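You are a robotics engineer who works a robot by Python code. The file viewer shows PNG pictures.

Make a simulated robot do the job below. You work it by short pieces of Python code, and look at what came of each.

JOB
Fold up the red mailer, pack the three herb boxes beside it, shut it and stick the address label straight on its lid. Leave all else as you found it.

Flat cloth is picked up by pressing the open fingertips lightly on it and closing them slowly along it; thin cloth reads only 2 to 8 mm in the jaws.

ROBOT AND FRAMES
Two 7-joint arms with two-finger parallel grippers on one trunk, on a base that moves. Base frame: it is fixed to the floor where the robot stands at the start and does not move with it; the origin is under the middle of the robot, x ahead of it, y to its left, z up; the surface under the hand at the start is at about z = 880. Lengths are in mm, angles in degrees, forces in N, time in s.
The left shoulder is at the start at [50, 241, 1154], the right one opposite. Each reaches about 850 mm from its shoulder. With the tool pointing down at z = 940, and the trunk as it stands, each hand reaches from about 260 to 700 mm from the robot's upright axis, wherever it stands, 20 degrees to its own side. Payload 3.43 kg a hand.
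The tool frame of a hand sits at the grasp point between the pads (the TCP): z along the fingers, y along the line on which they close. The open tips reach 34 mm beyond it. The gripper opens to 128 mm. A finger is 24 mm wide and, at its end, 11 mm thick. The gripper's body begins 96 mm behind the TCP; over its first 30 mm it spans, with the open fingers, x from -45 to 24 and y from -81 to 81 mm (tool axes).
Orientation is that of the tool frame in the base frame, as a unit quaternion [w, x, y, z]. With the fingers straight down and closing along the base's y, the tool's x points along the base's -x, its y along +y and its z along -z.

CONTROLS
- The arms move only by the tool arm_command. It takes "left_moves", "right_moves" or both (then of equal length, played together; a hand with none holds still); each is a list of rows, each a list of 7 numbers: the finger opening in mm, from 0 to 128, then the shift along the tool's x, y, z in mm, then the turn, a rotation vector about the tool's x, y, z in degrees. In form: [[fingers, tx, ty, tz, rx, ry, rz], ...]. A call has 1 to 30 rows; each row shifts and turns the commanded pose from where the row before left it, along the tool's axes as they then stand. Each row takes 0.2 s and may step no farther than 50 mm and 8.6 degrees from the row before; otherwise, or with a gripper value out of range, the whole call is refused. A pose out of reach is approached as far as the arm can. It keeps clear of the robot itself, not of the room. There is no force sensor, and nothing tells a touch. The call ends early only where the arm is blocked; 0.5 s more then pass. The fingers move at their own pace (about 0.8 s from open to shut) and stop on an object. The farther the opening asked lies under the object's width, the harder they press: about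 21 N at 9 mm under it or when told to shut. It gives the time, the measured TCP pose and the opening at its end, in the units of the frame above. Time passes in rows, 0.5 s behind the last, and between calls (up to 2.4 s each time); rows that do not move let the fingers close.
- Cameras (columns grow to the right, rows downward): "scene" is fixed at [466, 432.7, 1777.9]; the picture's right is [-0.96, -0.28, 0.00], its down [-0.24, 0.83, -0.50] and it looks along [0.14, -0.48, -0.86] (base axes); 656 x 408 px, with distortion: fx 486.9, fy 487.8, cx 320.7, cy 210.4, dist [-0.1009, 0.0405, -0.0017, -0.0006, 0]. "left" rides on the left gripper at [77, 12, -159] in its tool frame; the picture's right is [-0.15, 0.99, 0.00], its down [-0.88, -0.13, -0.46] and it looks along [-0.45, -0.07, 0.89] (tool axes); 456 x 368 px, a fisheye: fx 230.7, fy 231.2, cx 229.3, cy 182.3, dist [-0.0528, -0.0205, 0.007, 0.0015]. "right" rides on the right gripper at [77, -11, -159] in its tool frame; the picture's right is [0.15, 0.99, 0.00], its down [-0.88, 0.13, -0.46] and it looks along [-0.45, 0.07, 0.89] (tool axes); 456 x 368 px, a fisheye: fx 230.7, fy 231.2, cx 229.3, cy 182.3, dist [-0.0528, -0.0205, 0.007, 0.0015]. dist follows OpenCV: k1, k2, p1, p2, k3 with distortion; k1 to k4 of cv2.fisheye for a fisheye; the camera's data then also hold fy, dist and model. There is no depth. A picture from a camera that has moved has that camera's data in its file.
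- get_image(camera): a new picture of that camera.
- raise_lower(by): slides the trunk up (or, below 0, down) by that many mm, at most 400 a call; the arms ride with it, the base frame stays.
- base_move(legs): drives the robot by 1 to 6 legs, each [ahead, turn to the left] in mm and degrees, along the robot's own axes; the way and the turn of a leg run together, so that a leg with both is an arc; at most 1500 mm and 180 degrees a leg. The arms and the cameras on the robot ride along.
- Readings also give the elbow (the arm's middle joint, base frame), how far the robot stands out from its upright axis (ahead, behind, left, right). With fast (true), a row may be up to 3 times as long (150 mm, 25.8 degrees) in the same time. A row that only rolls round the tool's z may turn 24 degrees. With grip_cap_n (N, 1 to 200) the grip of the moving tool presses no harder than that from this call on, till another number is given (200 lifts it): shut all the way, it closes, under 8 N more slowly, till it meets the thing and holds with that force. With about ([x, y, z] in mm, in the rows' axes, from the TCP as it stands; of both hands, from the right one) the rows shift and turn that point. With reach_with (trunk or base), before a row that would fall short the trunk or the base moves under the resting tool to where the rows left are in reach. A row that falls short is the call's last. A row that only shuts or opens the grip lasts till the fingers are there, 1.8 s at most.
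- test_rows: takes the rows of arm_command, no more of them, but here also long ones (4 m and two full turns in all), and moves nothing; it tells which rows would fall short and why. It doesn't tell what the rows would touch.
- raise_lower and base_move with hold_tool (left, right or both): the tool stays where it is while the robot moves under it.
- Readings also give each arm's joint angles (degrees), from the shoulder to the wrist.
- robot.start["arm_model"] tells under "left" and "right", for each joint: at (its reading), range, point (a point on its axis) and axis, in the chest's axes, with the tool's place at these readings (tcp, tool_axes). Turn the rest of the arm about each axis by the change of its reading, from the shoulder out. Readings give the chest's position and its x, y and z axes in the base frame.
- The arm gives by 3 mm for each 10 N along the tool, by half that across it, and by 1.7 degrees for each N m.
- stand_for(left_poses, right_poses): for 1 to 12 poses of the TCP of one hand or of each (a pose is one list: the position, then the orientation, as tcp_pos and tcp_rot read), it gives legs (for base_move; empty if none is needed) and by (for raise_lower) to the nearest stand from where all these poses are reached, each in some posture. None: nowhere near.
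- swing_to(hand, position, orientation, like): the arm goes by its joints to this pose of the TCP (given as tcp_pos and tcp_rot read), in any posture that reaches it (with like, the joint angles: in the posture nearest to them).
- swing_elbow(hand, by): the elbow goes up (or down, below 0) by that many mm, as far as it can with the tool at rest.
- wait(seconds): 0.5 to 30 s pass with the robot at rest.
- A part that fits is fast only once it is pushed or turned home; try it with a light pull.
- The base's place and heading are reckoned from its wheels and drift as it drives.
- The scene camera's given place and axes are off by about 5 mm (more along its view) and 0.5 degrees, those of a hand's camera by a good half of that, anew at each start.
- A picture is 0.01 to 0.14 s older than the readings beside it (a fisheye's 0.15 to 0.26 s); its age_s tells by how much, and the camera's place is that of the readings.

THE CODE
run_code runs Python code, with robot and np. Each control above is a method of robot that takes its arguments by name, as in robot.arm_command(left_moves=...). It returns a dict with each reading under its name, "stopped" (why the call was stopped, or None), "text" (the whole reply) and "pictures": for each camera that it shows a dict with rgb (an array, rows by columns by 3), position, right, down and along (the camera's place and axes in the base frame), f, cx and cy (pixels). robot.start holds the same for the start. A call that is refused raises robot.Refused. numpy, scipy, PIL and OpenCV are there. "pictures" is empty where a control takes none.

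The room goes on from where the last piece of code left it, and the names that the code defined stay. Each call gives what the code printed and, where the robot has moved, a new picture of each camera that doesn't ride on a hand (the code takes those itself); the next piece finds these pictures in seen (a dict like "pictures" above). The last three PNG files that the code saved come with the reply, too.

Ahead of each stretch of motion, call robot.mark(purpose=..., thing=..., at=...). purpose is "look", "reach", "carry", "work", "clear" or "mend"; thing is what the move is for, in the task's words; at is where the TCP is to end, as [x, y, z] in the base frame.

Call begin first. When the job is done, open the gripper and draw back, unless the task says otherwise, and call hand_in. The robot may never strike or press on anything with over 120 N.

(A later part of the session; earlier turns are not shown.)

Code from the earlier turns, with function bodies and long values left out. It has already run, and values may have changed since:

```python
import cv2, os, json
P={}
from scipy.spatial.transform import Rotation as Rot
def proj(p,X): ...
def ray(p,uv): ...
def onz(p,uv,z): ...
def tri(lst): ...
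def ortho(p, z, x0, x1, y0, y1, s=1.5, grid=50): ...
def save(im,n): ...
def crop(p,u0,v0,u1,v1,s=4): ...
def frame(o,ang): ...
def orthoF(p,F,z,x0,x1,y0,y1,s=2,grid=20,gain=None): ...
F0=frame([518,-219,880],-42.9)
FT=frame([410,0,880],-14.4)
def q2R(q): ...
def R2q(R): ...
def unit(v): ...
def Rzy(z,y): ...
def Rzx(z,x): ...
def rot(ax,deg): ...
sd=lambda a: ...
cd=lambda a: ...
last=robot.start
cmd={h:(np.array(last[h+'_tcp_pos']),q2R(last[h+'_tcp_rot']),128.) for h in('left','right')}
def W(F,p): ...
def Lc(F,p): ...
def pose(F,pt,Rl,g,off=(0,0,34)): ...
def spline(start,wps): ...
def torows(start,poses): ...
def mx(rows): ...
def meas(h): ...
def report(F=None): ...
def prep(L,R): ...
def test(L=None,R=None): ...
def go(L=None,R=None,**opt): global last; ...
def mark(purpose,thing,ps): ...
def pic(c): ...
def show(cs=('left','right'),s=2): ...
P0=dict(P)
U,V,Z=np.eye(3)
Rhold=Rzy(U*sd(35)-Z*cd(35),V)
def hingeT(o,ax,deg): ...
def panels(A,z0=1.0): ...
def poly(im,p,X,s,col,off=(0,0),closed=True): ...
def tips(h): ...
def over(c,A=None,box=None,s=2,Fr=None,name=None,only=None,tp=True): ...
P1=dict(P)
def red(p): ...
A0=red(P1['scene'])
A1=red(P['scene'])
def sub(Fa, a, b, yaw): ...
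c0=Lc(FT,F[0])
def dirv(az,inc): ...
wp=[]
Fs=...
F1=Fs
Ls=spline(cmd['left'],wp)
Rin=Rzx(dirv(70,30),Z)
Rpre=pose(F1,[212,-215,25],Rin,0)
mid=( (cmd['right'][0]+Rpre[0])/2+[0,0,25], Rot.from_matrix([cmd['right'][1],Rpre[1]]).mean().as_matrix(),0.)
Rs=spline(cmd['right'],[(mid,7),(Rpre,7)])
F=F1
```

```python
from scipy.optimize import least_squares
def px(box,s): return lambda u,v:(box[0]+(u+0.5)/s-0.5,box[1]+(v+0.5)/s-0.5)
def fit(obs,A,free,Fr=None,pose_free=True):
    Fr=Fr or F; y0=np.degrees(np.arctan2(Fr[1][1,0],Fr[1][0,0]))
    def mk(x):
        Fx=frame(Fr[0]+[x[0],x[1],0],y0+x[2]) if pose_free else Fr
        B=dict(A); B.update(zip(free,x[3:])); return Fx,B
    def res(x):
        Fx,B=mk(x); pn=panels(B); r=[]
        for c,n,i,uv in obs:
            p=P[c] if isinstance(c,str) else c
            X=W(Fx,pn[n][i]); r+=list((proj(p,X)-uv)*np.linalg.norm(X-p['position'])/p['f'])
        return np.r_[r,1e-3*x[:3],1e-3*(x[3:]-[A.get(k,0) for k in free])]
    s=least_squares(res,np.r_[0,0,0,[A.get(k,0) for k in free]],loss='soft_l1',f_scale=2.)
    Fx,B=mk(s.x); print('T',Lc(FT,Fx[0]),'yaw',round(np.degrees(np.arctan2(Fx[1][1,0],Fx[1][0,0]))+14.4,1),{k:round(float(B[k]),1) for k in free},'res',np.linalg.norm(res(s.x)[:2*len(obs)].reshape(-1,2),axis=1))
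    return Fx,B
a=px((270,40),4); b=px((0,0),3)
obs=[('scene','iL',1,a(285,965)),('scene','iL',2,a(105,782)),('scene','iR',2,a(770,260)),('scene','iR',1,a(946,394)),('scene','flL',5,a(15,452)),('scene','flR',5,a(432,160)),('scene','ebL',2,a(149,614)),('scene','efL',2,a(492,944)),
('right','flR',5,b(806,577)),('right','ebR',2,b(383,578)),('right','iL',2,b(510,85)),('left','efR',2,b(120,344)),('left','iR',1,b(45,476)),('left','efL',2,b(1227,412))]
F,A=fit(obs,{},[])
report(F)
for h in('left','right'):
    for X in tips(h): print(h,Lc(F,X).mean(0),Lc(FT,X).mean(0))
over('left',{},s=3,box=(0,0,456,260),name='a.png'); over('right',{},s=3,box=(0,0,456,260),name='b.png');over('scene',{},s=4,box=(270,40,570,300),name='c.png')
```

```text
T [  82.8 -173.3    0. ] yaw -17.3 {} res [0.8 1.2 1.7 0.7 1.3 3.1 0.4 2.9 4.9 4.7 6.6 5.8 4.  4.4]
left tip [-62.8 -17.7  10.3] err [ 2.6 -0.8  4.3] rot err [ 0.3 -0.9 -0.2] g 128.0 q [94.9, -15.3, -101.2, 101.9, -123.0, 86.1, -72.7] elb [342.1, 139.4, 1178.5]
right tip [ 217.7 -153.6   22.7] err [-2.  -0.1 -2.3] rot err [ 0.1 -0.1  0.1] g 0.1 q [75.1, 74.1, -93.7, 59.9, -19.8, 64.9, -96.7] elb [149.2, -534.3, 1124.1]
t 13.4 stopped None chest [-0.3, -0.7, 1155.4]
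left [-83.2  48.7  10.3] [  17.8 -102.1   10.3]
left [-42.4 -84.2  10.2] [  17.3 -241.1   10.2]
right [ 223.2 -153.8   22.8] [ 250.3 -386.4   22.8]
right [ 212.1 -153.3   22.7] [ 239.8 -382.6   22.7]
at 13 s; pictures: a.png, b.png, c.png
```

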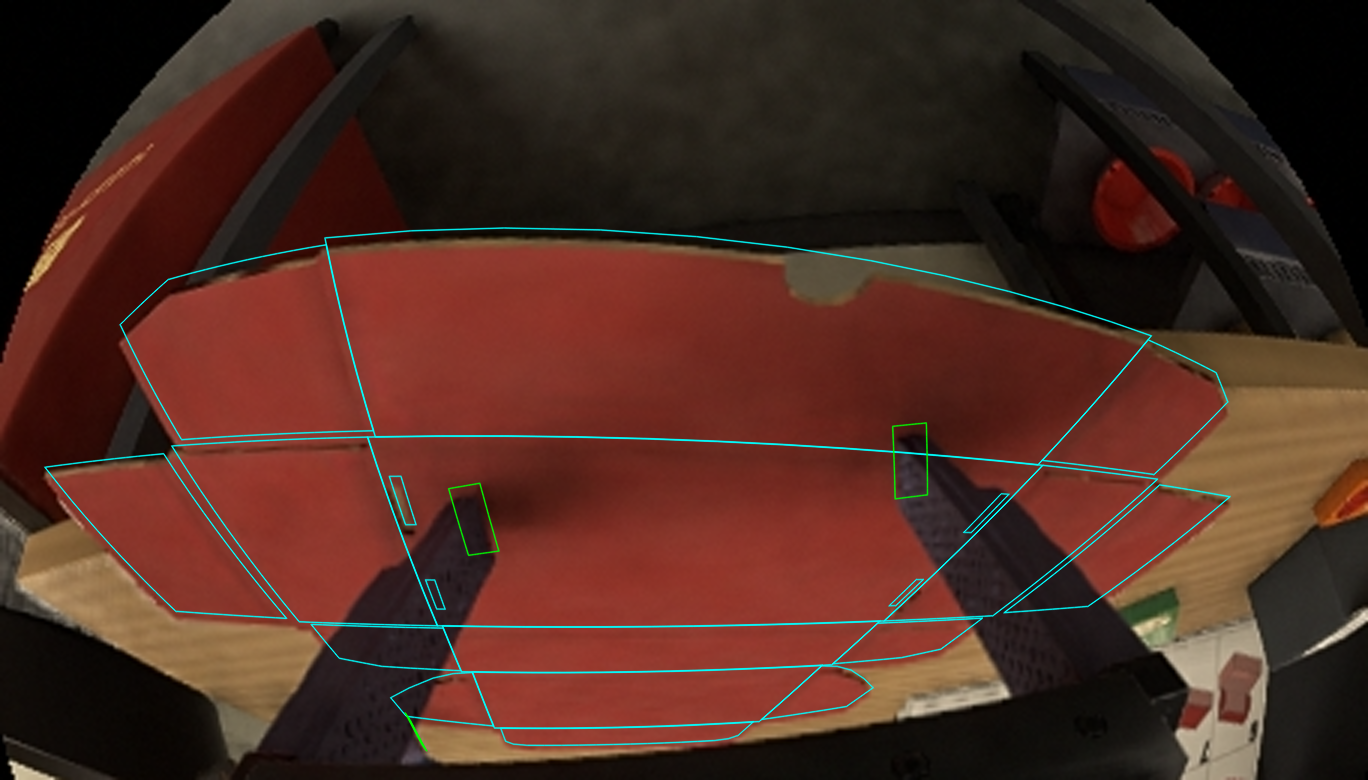

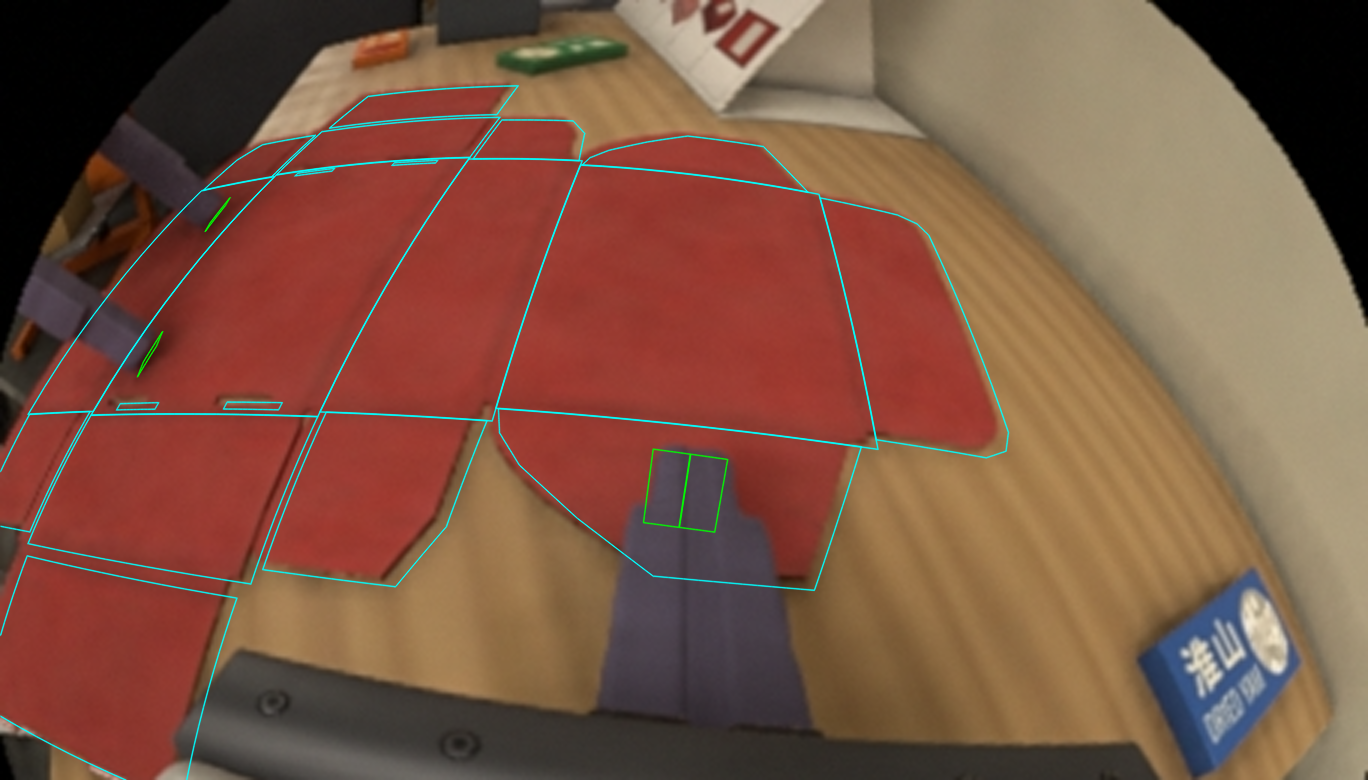

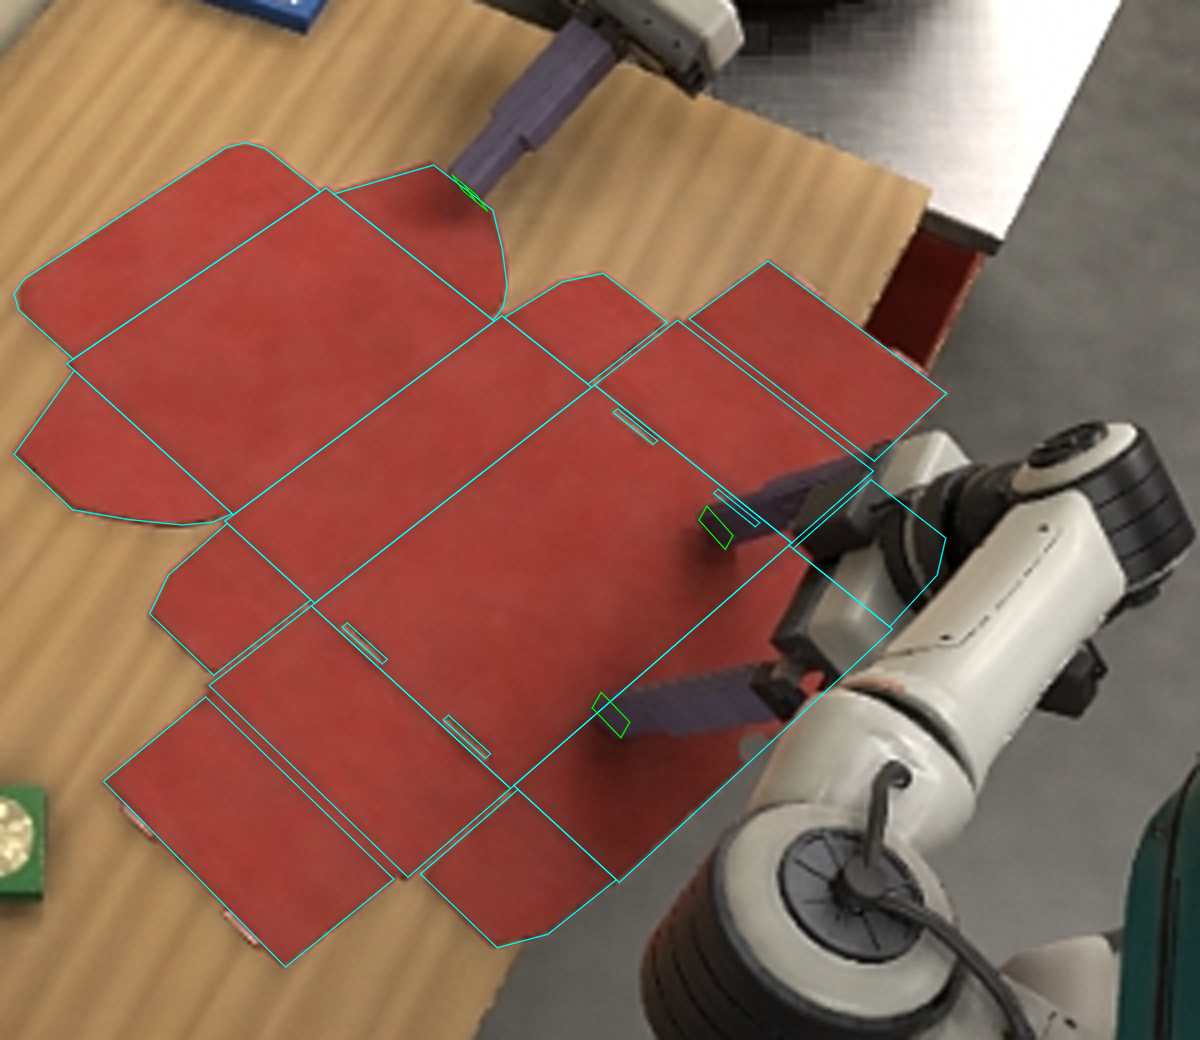

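```python
from scipy.ndimage import map_coordinates, gaussian_filter
P2=dict(P); F2=F
NOM={'left':np.array([77,12,-159.]),'right':np.array([77,-11,-159.])}
def camR(p): return np.c_[p['right'],p['down'],p['along']]
def corr(p,x):
    R=camR(p); q=dict(p); Rn=R@Rot.from_rotvec(np.radians(x[3:6])).as_matrix()
    q['position']=p['position']+R@x[:3]; q['right'],q['down'],q['along']=Rn.T; return q
# outline segments of the flat blank (straight edges only), outward normals
segs=[]
for s in(1,-1):
    for a_,b_ in [((-149,20),(-149,105)),((-82,184),(-128,184)),((82,184),(126,184)),((-71,200),(-69,265)),((71,200),(69,265)),((-18,269),(18,269)),((215,171),(259,171)),((265,166),(285,112)),((298,101),(340,101)),((362,0),(362,78))]:
        a_=np.array([a_[0],a_[1]*s,1.]);b_=np.array([b_[0],b_[1]*s,1.]); t=unit(b_-a_); n=np.array([t[1],-t[0],0])
        segs.append([a_,b_,n])
pn=panels({})
def inside(q): return any(cv2.pointPolygonTest(X[:,:2].astype(np.float32),(float(q[0]),float(q[1])),False)>=0 for X in pn.values())
for sg in segs:
    if inside((sg[0]+sg[1])/2+3*sg[2]): sg[2]=-sg[2]
def edgeobs(p,Fr):
    a=p['rgb'].astype(np.float32); rr=a[...,1]/(a[...,0]+5); out=[]
    for k,(a_,b_,n) in enumerate(segs):
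        for t in np.linspace(0,1,6):
            X=a_+(b_-a_)*t; d=np.linspace(-12,12,49); Wd=(X+d[:,None]*n)@Fr[1].T+Fr[0]; uv=proj(p,Wd)
            if ((Wd[0]-p['position'])@p['along'])<0 or uv.min()<3 or uv[:,0].max()>a.shape[1]-4 or uv[:,1].max()>a.shape[0]-4 or np.linalg.norm(uv[0]-uv[-1])<6: continue
            c=np.array([map_coordinates(a[...,i],[uv[:,1],uv[:,0]],order=1) for i in range(3)]).T
            i_,o_=c[:5].mean(0),c[-5:].mean(0)
            if not(i_[1]/i_[0]<0.48 and i_[0]>70 and 0.68<o_[1]/o_[0]<0.9 and o_[2]/o_[0]<0.68 and o_[0]>80): continue
            w=(c[:,1]-i_[1])/(o_[1]-i_[1]); j=np.where((w[:-1]<.5)&(w[1:]>=.5))[0]
            if len(j)!=1: continue
            j=j[0]; f=(.5-w[j])/(w[j+1]-w[j]); out.append((k,X,n,uv[j]+(uv[j+1]-uv[j])*f))
    return out
sets=[(P0,0),(P1,0),(P2,1)]; Fs0=[F0,F2]; O=[]
for Pk,fi in sets:
    for c in('scene','left','right'):
        e=edgeobs(Pk[c],Fs0[fi]); print(c,len(e),end='; ')
        if e: O.append((c,Pk[c],fi,np.array([x[0] for x in e]),np.array([x[1] for x in e]),np.array([x[2] for x in e]),np.array([x[3] for x in e])))
ci={'scene':0,'left':6,'right':12}
def yawof(Fr): return np.degrees(np.arctan2(Fr[1][1,0],Fr[1][0,0]))
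def res(x):
    r=[]
    for c,p,fi,k,X,n,uv in O:
        q=corr(p,x[ci[c]:ci[c]+6]); Fr=frame(Fs0[fi][0]+[x[18+3*fi],x[19+3*fi],0],yawof(Fs0[fi])+x[20+3*fi])
        Y=Lc(Fr,onz(q,uv,881.5+x[24])); e=((Y-X)*n).sum(1)-x[25+k%10]
        sc=np.linalg.norm(proj(q,(X+n)@Fr[1].T+Fr[0])-proj(q,X@Fr[1].T+Fr[0]),axis=1)
        r+=list(e/np.hypot(0.5/sc,0.7)/2)
    r+=list(x[0:3]/4)+list(x[3:6]/.4)+list(x[6:9]/2.5)+list(x[9:12]/.25)+list(x[12:15]/2.5)+list(x[15:18]/.25)+[x[24]/.5]+list(x[25:]/1.)
    return np.array(r)
s=least_squares(res,np.zeros(35),loss='soft_l1'); x=s.x
print(); print(np.round(x[:18].reshape(3,6),2).tolist(),np.round(x[18:],2).tolist(),np.std(res(np.zeros(35))),np.std(res(x)))
CAL={c:x[ci[c]:ci[c]+6] for c in ci}
F=frame(F2[0]+[x[21],x[22],0],yawof(F2)+x[23]); print(Lc(FT,F[0]),yawof(F)+14.4)
def pic(c):
    P[c]=corr(robot.get_image(camera=c)['pictures'][c],CAL[c]); return P[c]
for c in ci: P[c]=corr(P2[c],CAL[c])
over('left',{},s=3,box=(0,0,456,260),name='a.png'); over('right',{},s=3,box=(0,0,456,260),name='b.png')
```

```text
scene 99; left 25; right 59; scene 102; left 58; right 45; scene 89; left 24; right 60; 
[[2.7, -2.77, 1.86, -0.17, -0.02, 0.01], [1.96, -2.21, 0.25, 0.04, -0.04, -0.03], [0.85, -0.44, -0.21, -0.15, 0.13, 0.1]] [-2.08, 2.85, -0.08, -1.47, 1.73, -0.07, 0.39, -0.58, 0.02, -0.04, 0.95, 0.47, -0.09, -0.76, 0.47, 0.21, -0.85] 0.9353425730115448 0.2970879109687723
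[  80.9 -171.9    0. ] -17.32684073563596
at 13 s; pictures: a.png, b.png
```

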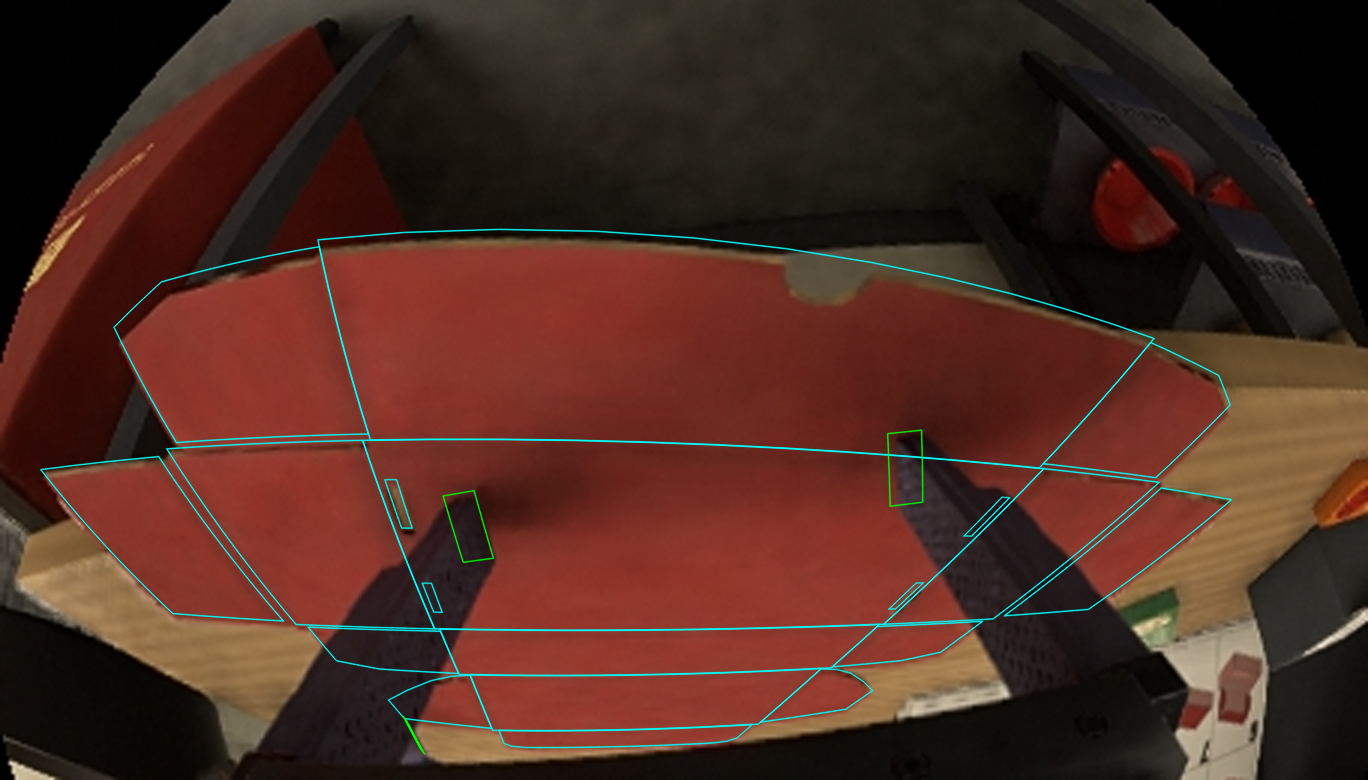

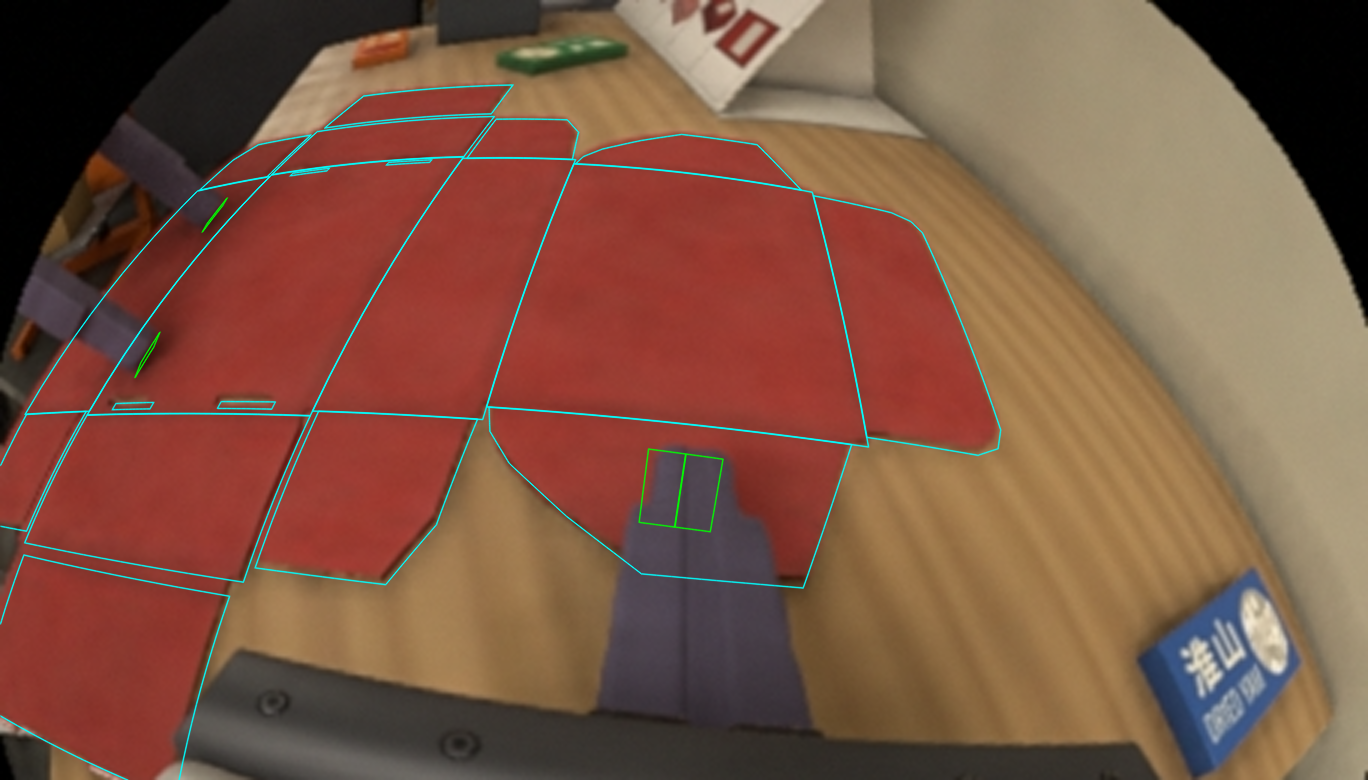

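```python
def RL(lean): return Rzx(U*sd(lean)-Z*cd(lean),-V)
def near(u,z,lean,g,v=40,Fr=None): return pose(Fr or F,[u,v,z],RL(lean),g,(0,g/2,34))
def between(p0,p1,s,dp=(0,0,0)):
    return (p0[0]+(p1[0]-p0[0])*s+np.array(dp,float), p0[1]@Rot.from_rotvec(s*Rot.from_matrix(p0[1].T@p1[1]).as_rotvec()).as_matrix(), p0[2]+(p1[2]-p0[2])*s)
L1=near(-162,14,35,50); L2=near(-156,-14,35,50); L3=near(-142,-20,35,50)
Ls=spline(cmd['left'],[(between(cmd['left'],L1,0.12,(0,0,26)),3),(between(cmd['left'],L1,0.6,(0,0,30)),5),(L1,5),(L2,3),(L3,2)])
Rh=Rzx(dirv(90,60),Z)
R1=pose(F,[25,-62,22],Rh,0,(-12,0,34)); R2=pose(F,[20,-60,-2.5],Rh,0,(-12,0,34))
Rs=spline(cmd['right'],[(between(cmd['right'],R1,0.4,(0,0,15)),7),(R1,7),(R2,4)])
wp=[]
for th,lean,n in((8,35,2),(25,35,2),(45,35,2),(65,30,2),(85,22,2),(105,14,2),(120,10,3)):
    if th<=55: q=np.array([-75-74*cd(th)+18*sd(lean),1+74*sd(th)-18*cd(lean)])
    else: q=np.array([-75-56*cd(th)-1*sd(th),1+56*sd(th)-1*cd(th)])
    wp.append((near(q[0],q[1],lean,50),n))
Lf=spline(Ls[-1],wp)
test(Ls,Rs)
test(Ls[1::2]+Lf,Rs[1::2])
```

```text
18 {'left_moves': (np.float64(13.6), np.float64(8.3)), 'right_moves': (np.float64(25.2), np.float64(3.4))}
every row is in reach
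24 {'left_moves': (np.float64(21.9), np.float64(15.7)), 'right_moves': (np.float64(48.4), np.float64(6.6))}
every row is in reach
at 13 s; pictures: scene
```

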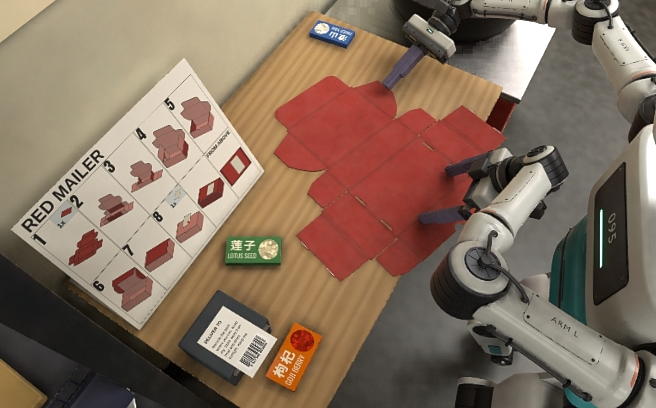

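```python
mark('reach','red mailer',Ls)
go(Ls,Rs); report(F); pic('left');pic('right');pic('scene')
over('left',{},s=3,box=(0,0,456,260),name='a.png'); over('right',{},s=3,box=(0,0,456,260),name='b.png')
```

```text
left tip [-121.9   38.    -5.8] err [-0.4 -2.  -0.1] rot err [0.1 0.  0.1] g 50.5 q [75.6, 8.6, -92.6, 125.7, -139.1, 91.0, -6.4] elb [351.2, 266.4, 1075.6]
right tip [ 20.8 -49.8   8.5] err [ 0.8 -0.4  4.9] rot err [ 0.4 -0.3  0.2] g 0.1 q [92.9, 78.5, -99.9, 120.7, -83.4, 54.6, -19.8] elb [134.2, -542.2, 1155.6]
t 17.3 stopped None chest [-1.0, -0.1, 1154.2]
at 17 s; pictures: scene, a.png, b.png
```

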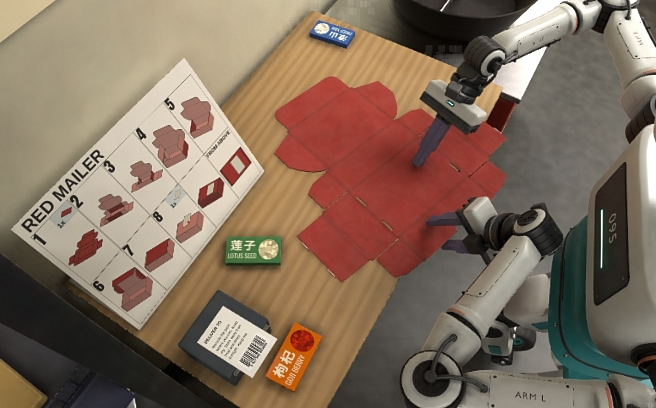

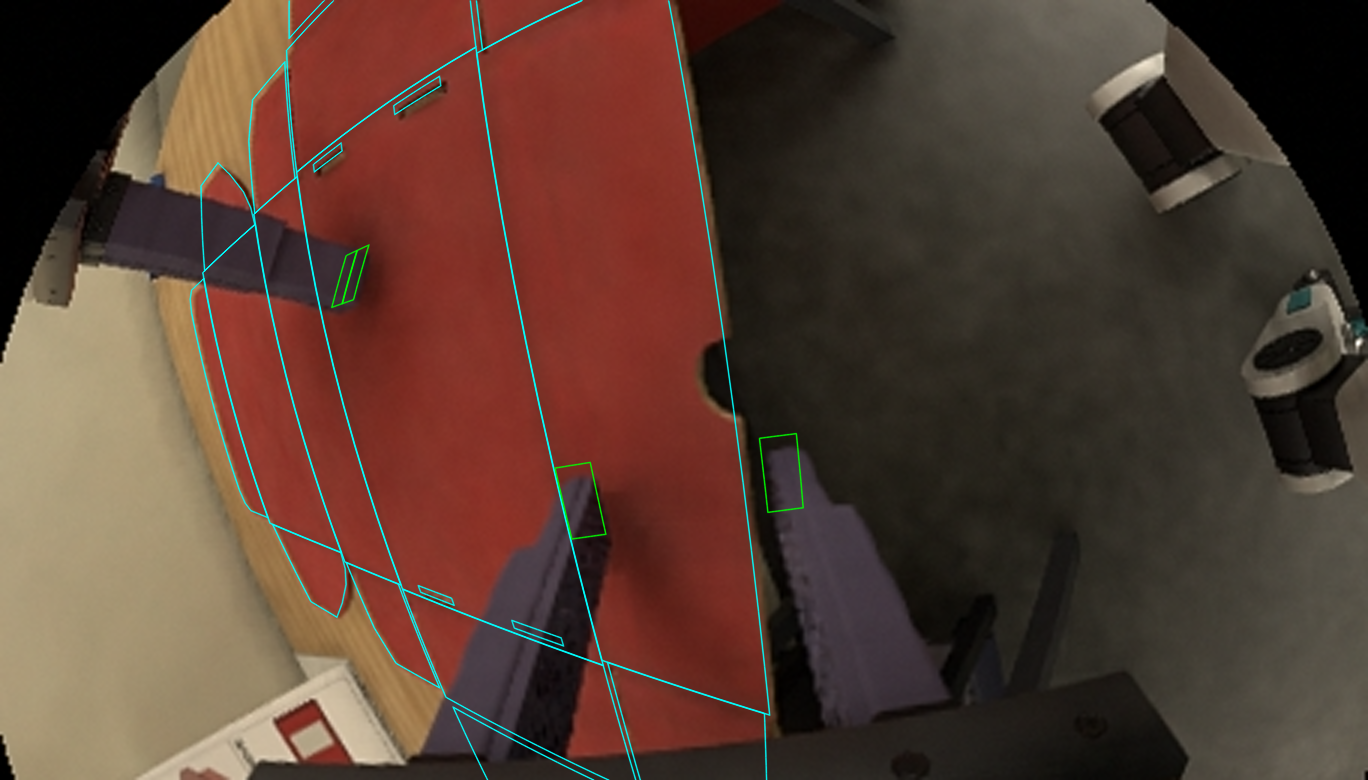

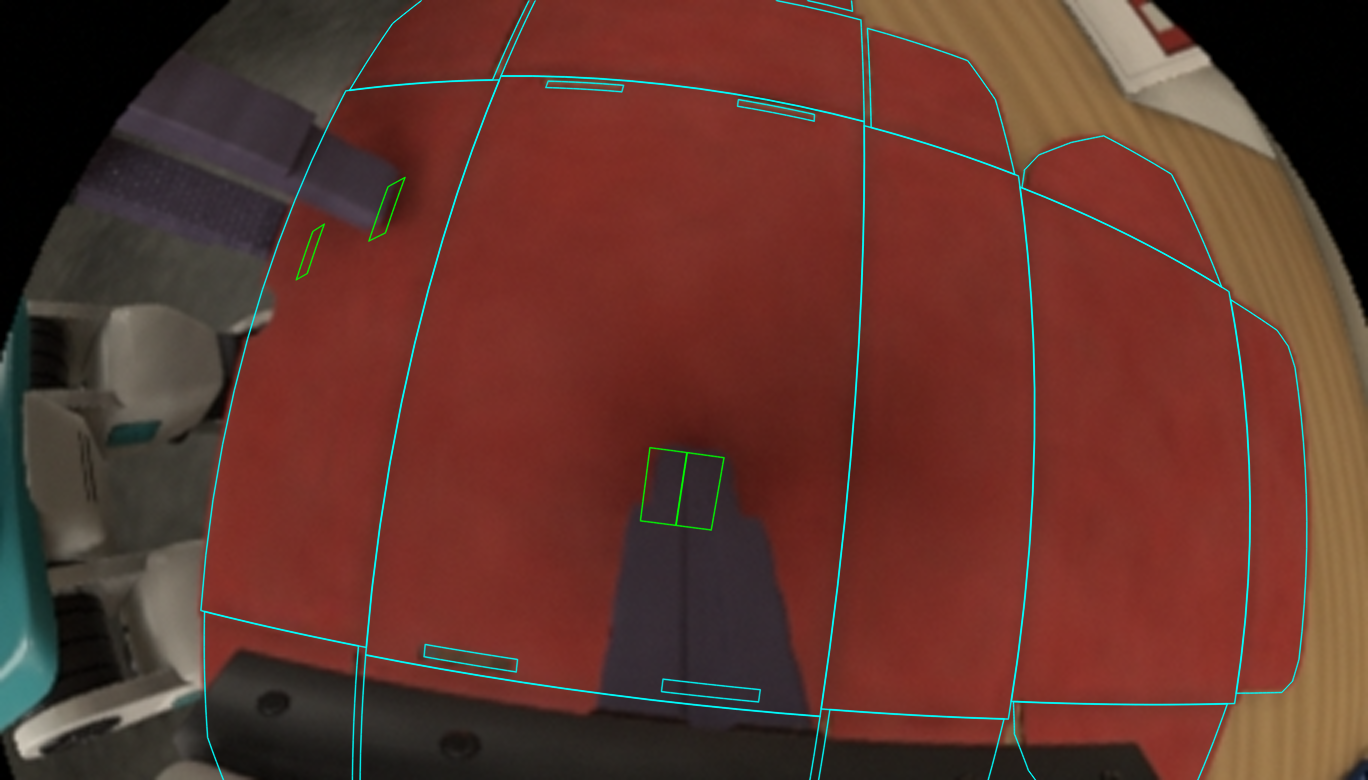

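```python
Lf=spline(cmd['left'],wp)
mark('work','red mailer',Lf)
go(Lf,None); report(F); pic('left');pic('right');pic('scene')
A={'f':120}
over('left',A,s=3,box=(0,0,456,260),name='a.png'); over('right',A,s=3,box=(0,0,456,260),name='b.png');over('scene',A,s=4,box=(270,40,570,300),name='c.png')
```

```text
left tip [-25.6  37.8  56.1] err [-2.2 -2.   1.8] rot err [-0.1  0.2 -0.4] g 50.8 q [86.6, -9.0, -77.0, 75.4, -104.3, 95.9, -39.9] elb [354.4, 172.1, 1138.5]
right tip [ 20.7 -49.3   8.6] err [ 0.4 -0.1  4.9] rot err [ 0.6 -0.5  0. ] g 0.1 q [92.9, 78.5, -99.9, 120.7, -83.7, 54.3, -19.6] elb [134.2, -542.2, 1155.6]
t 20.7 stopped None chest [-1.0, 0.1, 1154.0]
at 21 s; pictures: scene, a.png, b.png, c.png
```

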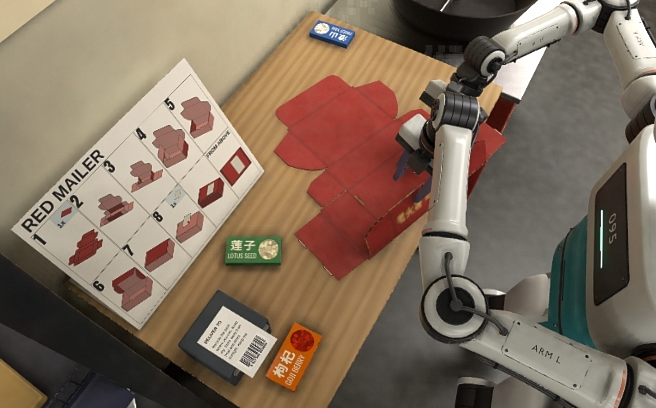

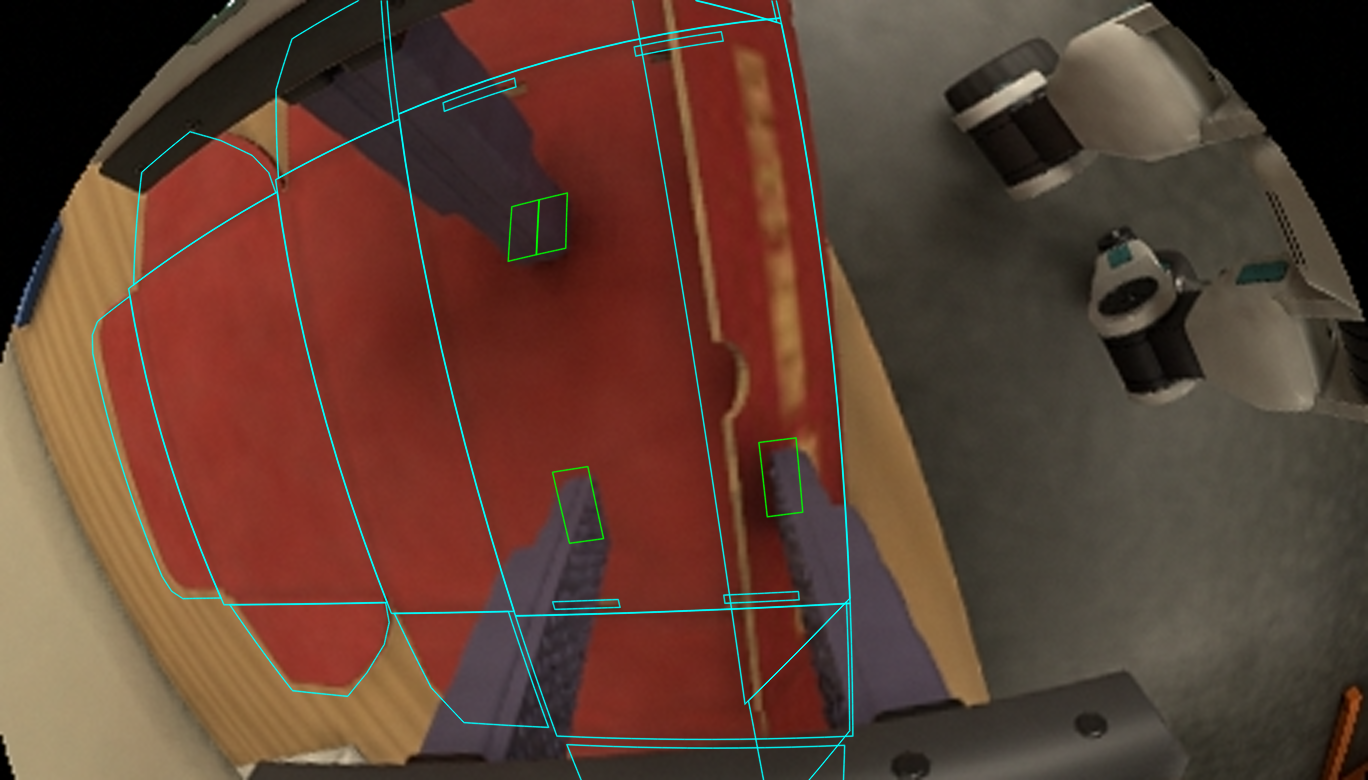

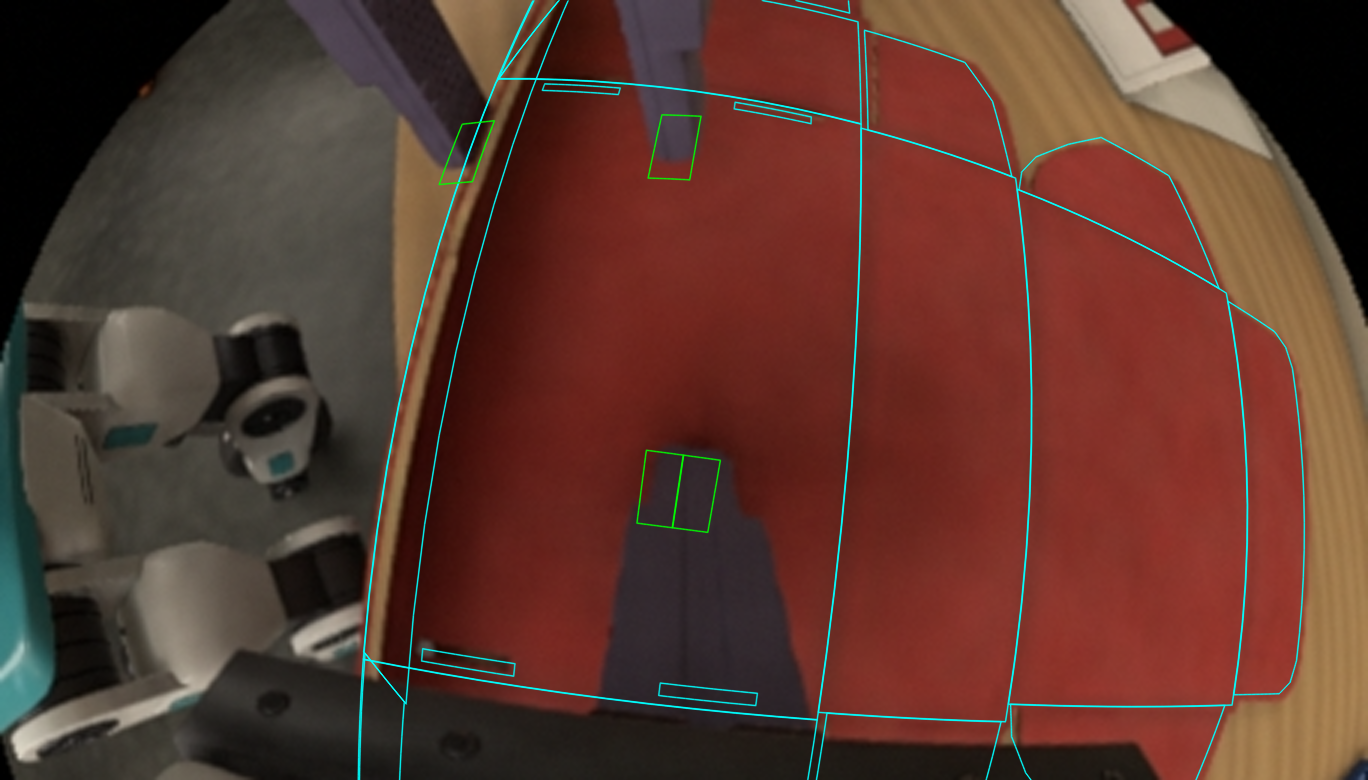

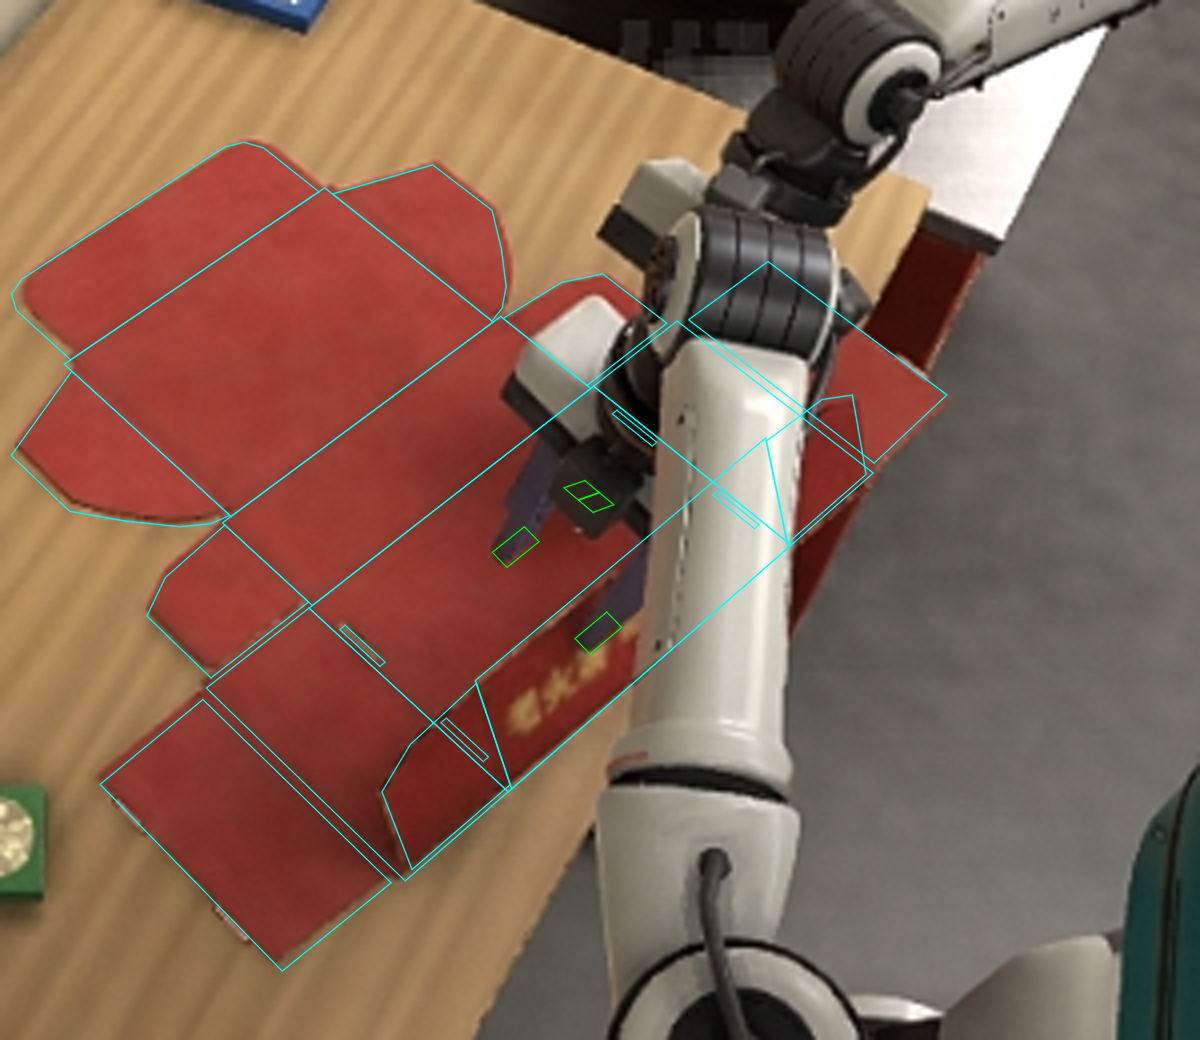

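```python
Ls=spline(cmd['left'],[(near(-106,44,5,76),5)])
mark('work','red mailer',Ls)
go(Ls,None); report(F); pic('left');pic('right');pic('scene')
A={'f':90}
over('left',A,s=3,box=(0,0,456,260),name='a.png'); over('right',A,s=3,box=(0,0,456,260),name='b.png');over('scene',A,s=4,box=(270,40,570,300),name='c.png')
```

```text
left tip [-68.3  40.2  46.8] err [-0.4  0.3 -0.5] rot err [-0.2 -0.3 -0.2] g 78.6 q [85.1, -6.1, -77.1, 82.7, -100.9, 99.5, -35.2] elb [357.4, 188.4, 1132.5]
right tip [ 20.7 -49.3   8.6] err [ 0.4 -0.1  4.9] rot err [ 0.6 -0.5  0. ] g 0.1 q [92.9, 78.5, -99.9, 120.7, -83.6, 54.3, -19.7] elb [134.2, -542.2, 1155.6]
t 22.5 stopped None chest [-0.7, 0.0, 1154.0]
at 23 s; pictures: scene, a.png, b.png, c.png
```

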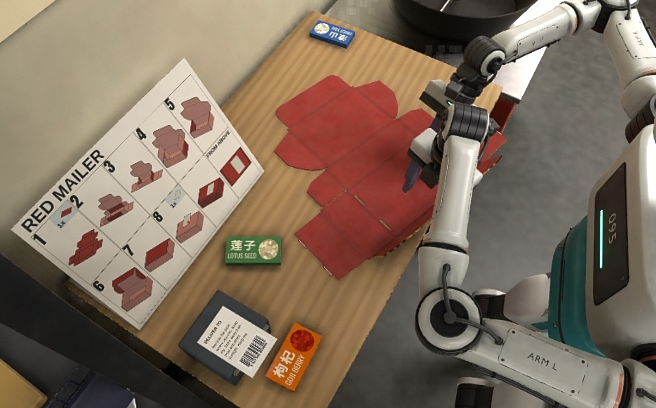

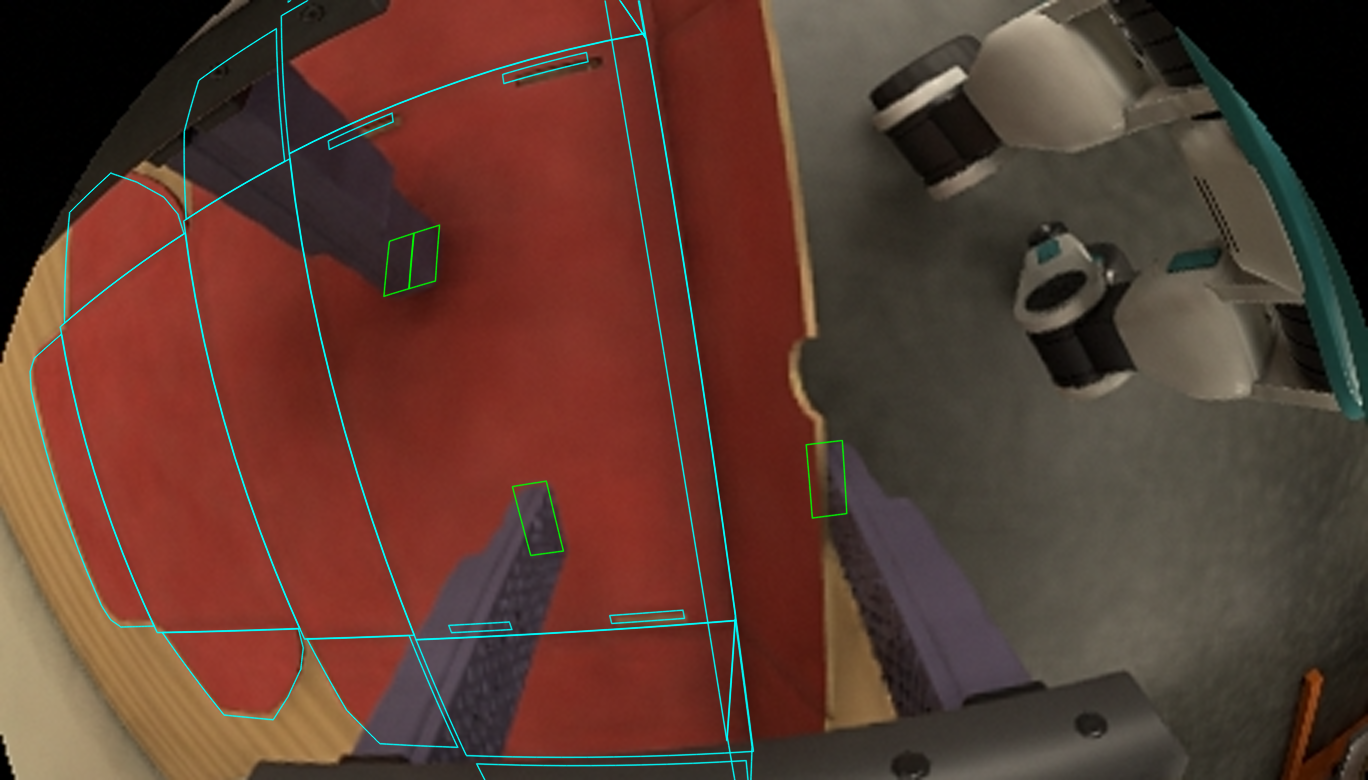

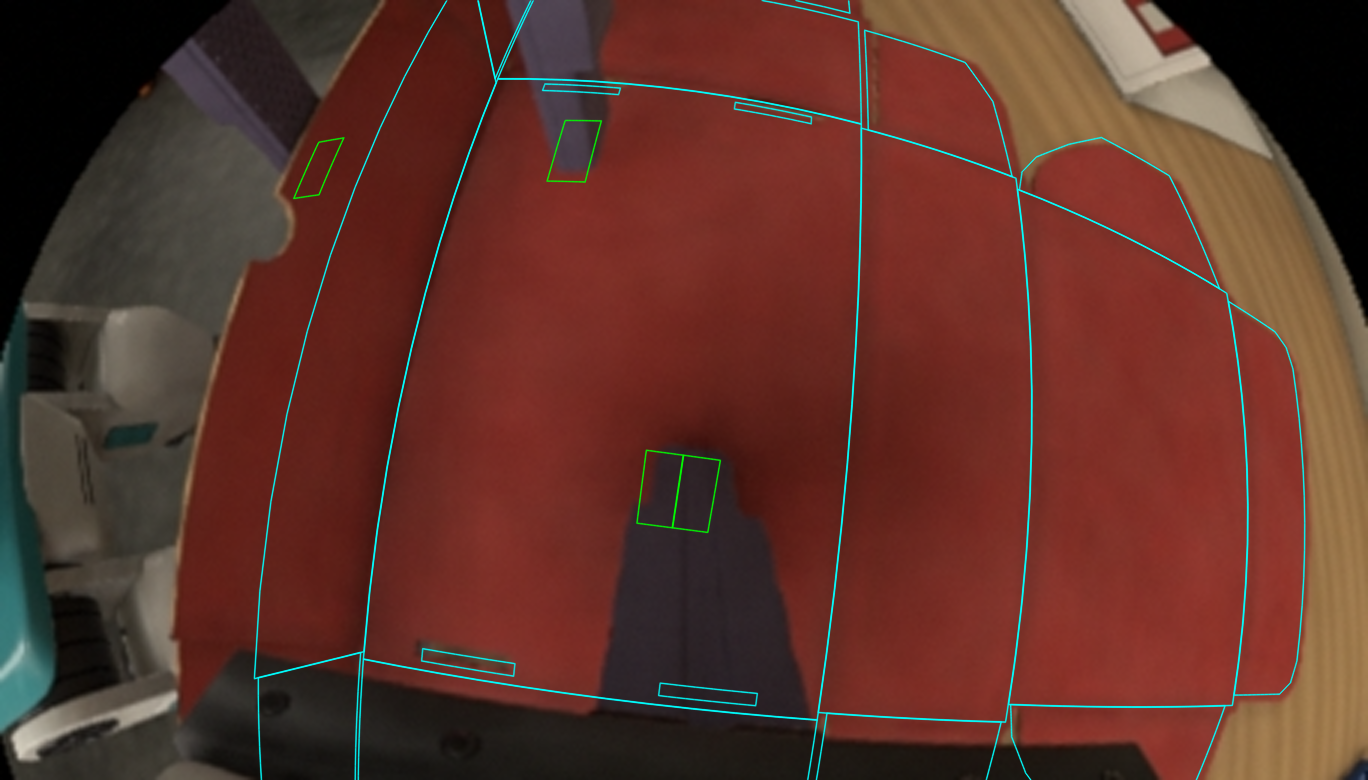

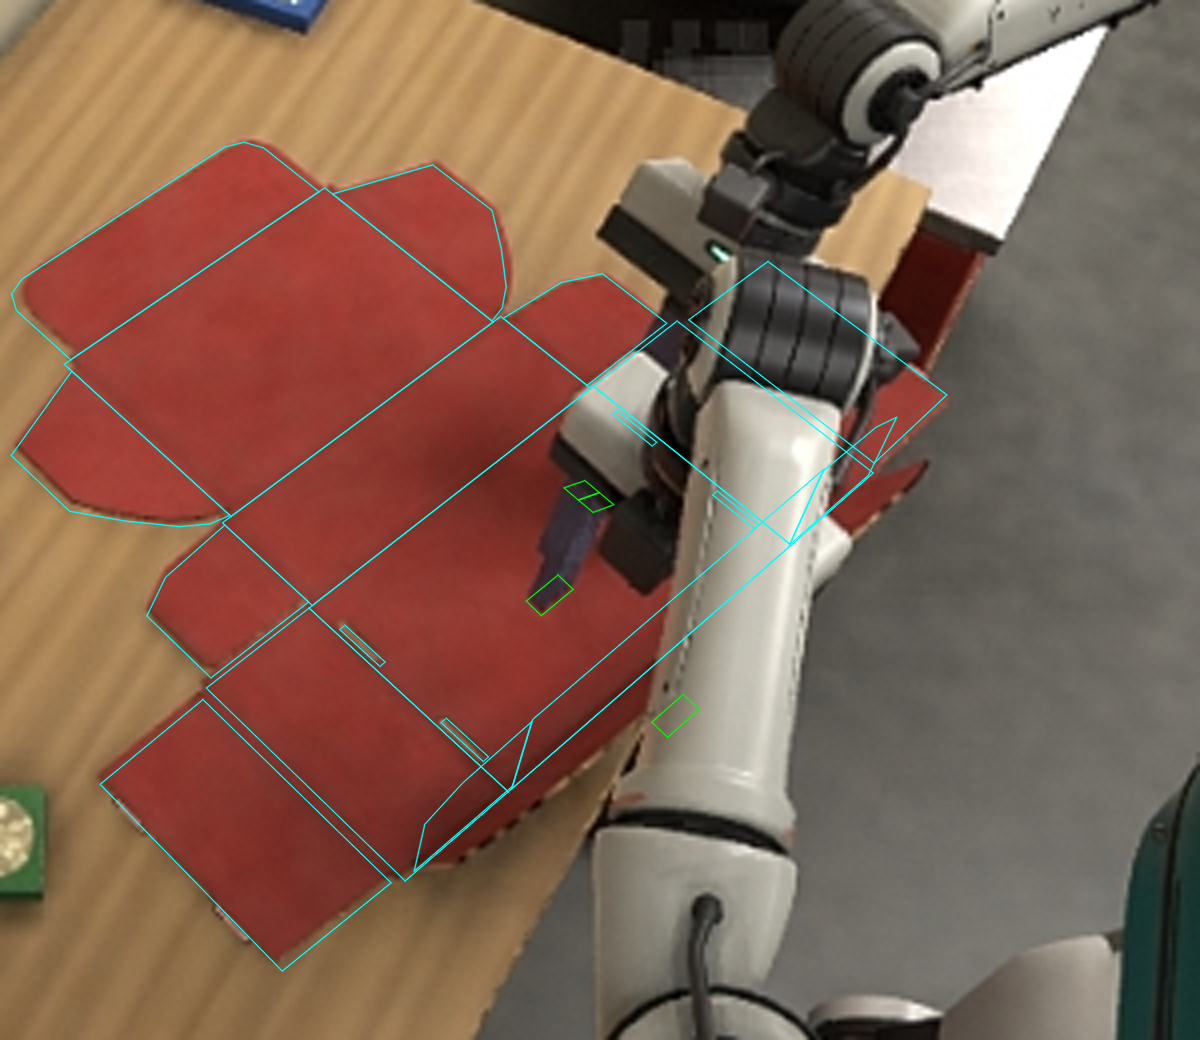

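```python
def edgefit(Pd,A,free,edges,Fr=None,rng=6,pose_free=True,verbose=True):
    pass
b=px((0,0),3); a=px((270,40),4)
obs=[('scene','iL',1,a(283,963)),('scene','iL',2,a(103,779)),('scene','flL',5,a(18,452)),('scene','flR',5,a(436,161)),('scene','ebL',2,a(150,612)),('scene','efR',2,a(928,460)),
('right','front',1,b(173,638)),('right','flL',5,b(1174,176)),('right','flL',4,b(1107,138)),('left','flL',4,b(275,717)),('left','flL',5,b(226,712))]
F,A=fit(obs,{'f':65},['f'])
report(F)
over('left',A,s=6,box=(200,80,340,250),name='a.png'); over('right',A,s=6,box=(40,0,200,130),name='b.png')
```

```text
T [  80.6 -173.     0. ] yaw -17.5 {'f': 59.4} res [2.6 1.6 2.9 1.6 1.3 4.5 2.8 2.7 2.7 2.7 3.1]
left tip [-68.5  41.1  46.8] err [-0.4  0.3 -0.5] rot err [-0.2 -0.3 -0.2] g 78.6 q [85.1, -6.1, -77.1, 82.7, -100.9, 99.5, -35.2] elb [357.4, 188.4, 1132.5]
right tip [ 20.8 -48.1   8.6] err [ 0.4 -0.1  4.9] rot err [ 0.7 -0.5  0. ] g 0.1 q [92.9, 78.5, -99.9, 120.7, -83.6, 54.3, -19.7] elb [134.2, -542.2, 1155.6]
t 22.5 stopped None chest [-0.7, 0.0, 1154.0]
at 23 s; pictures: a.png, b.png
```

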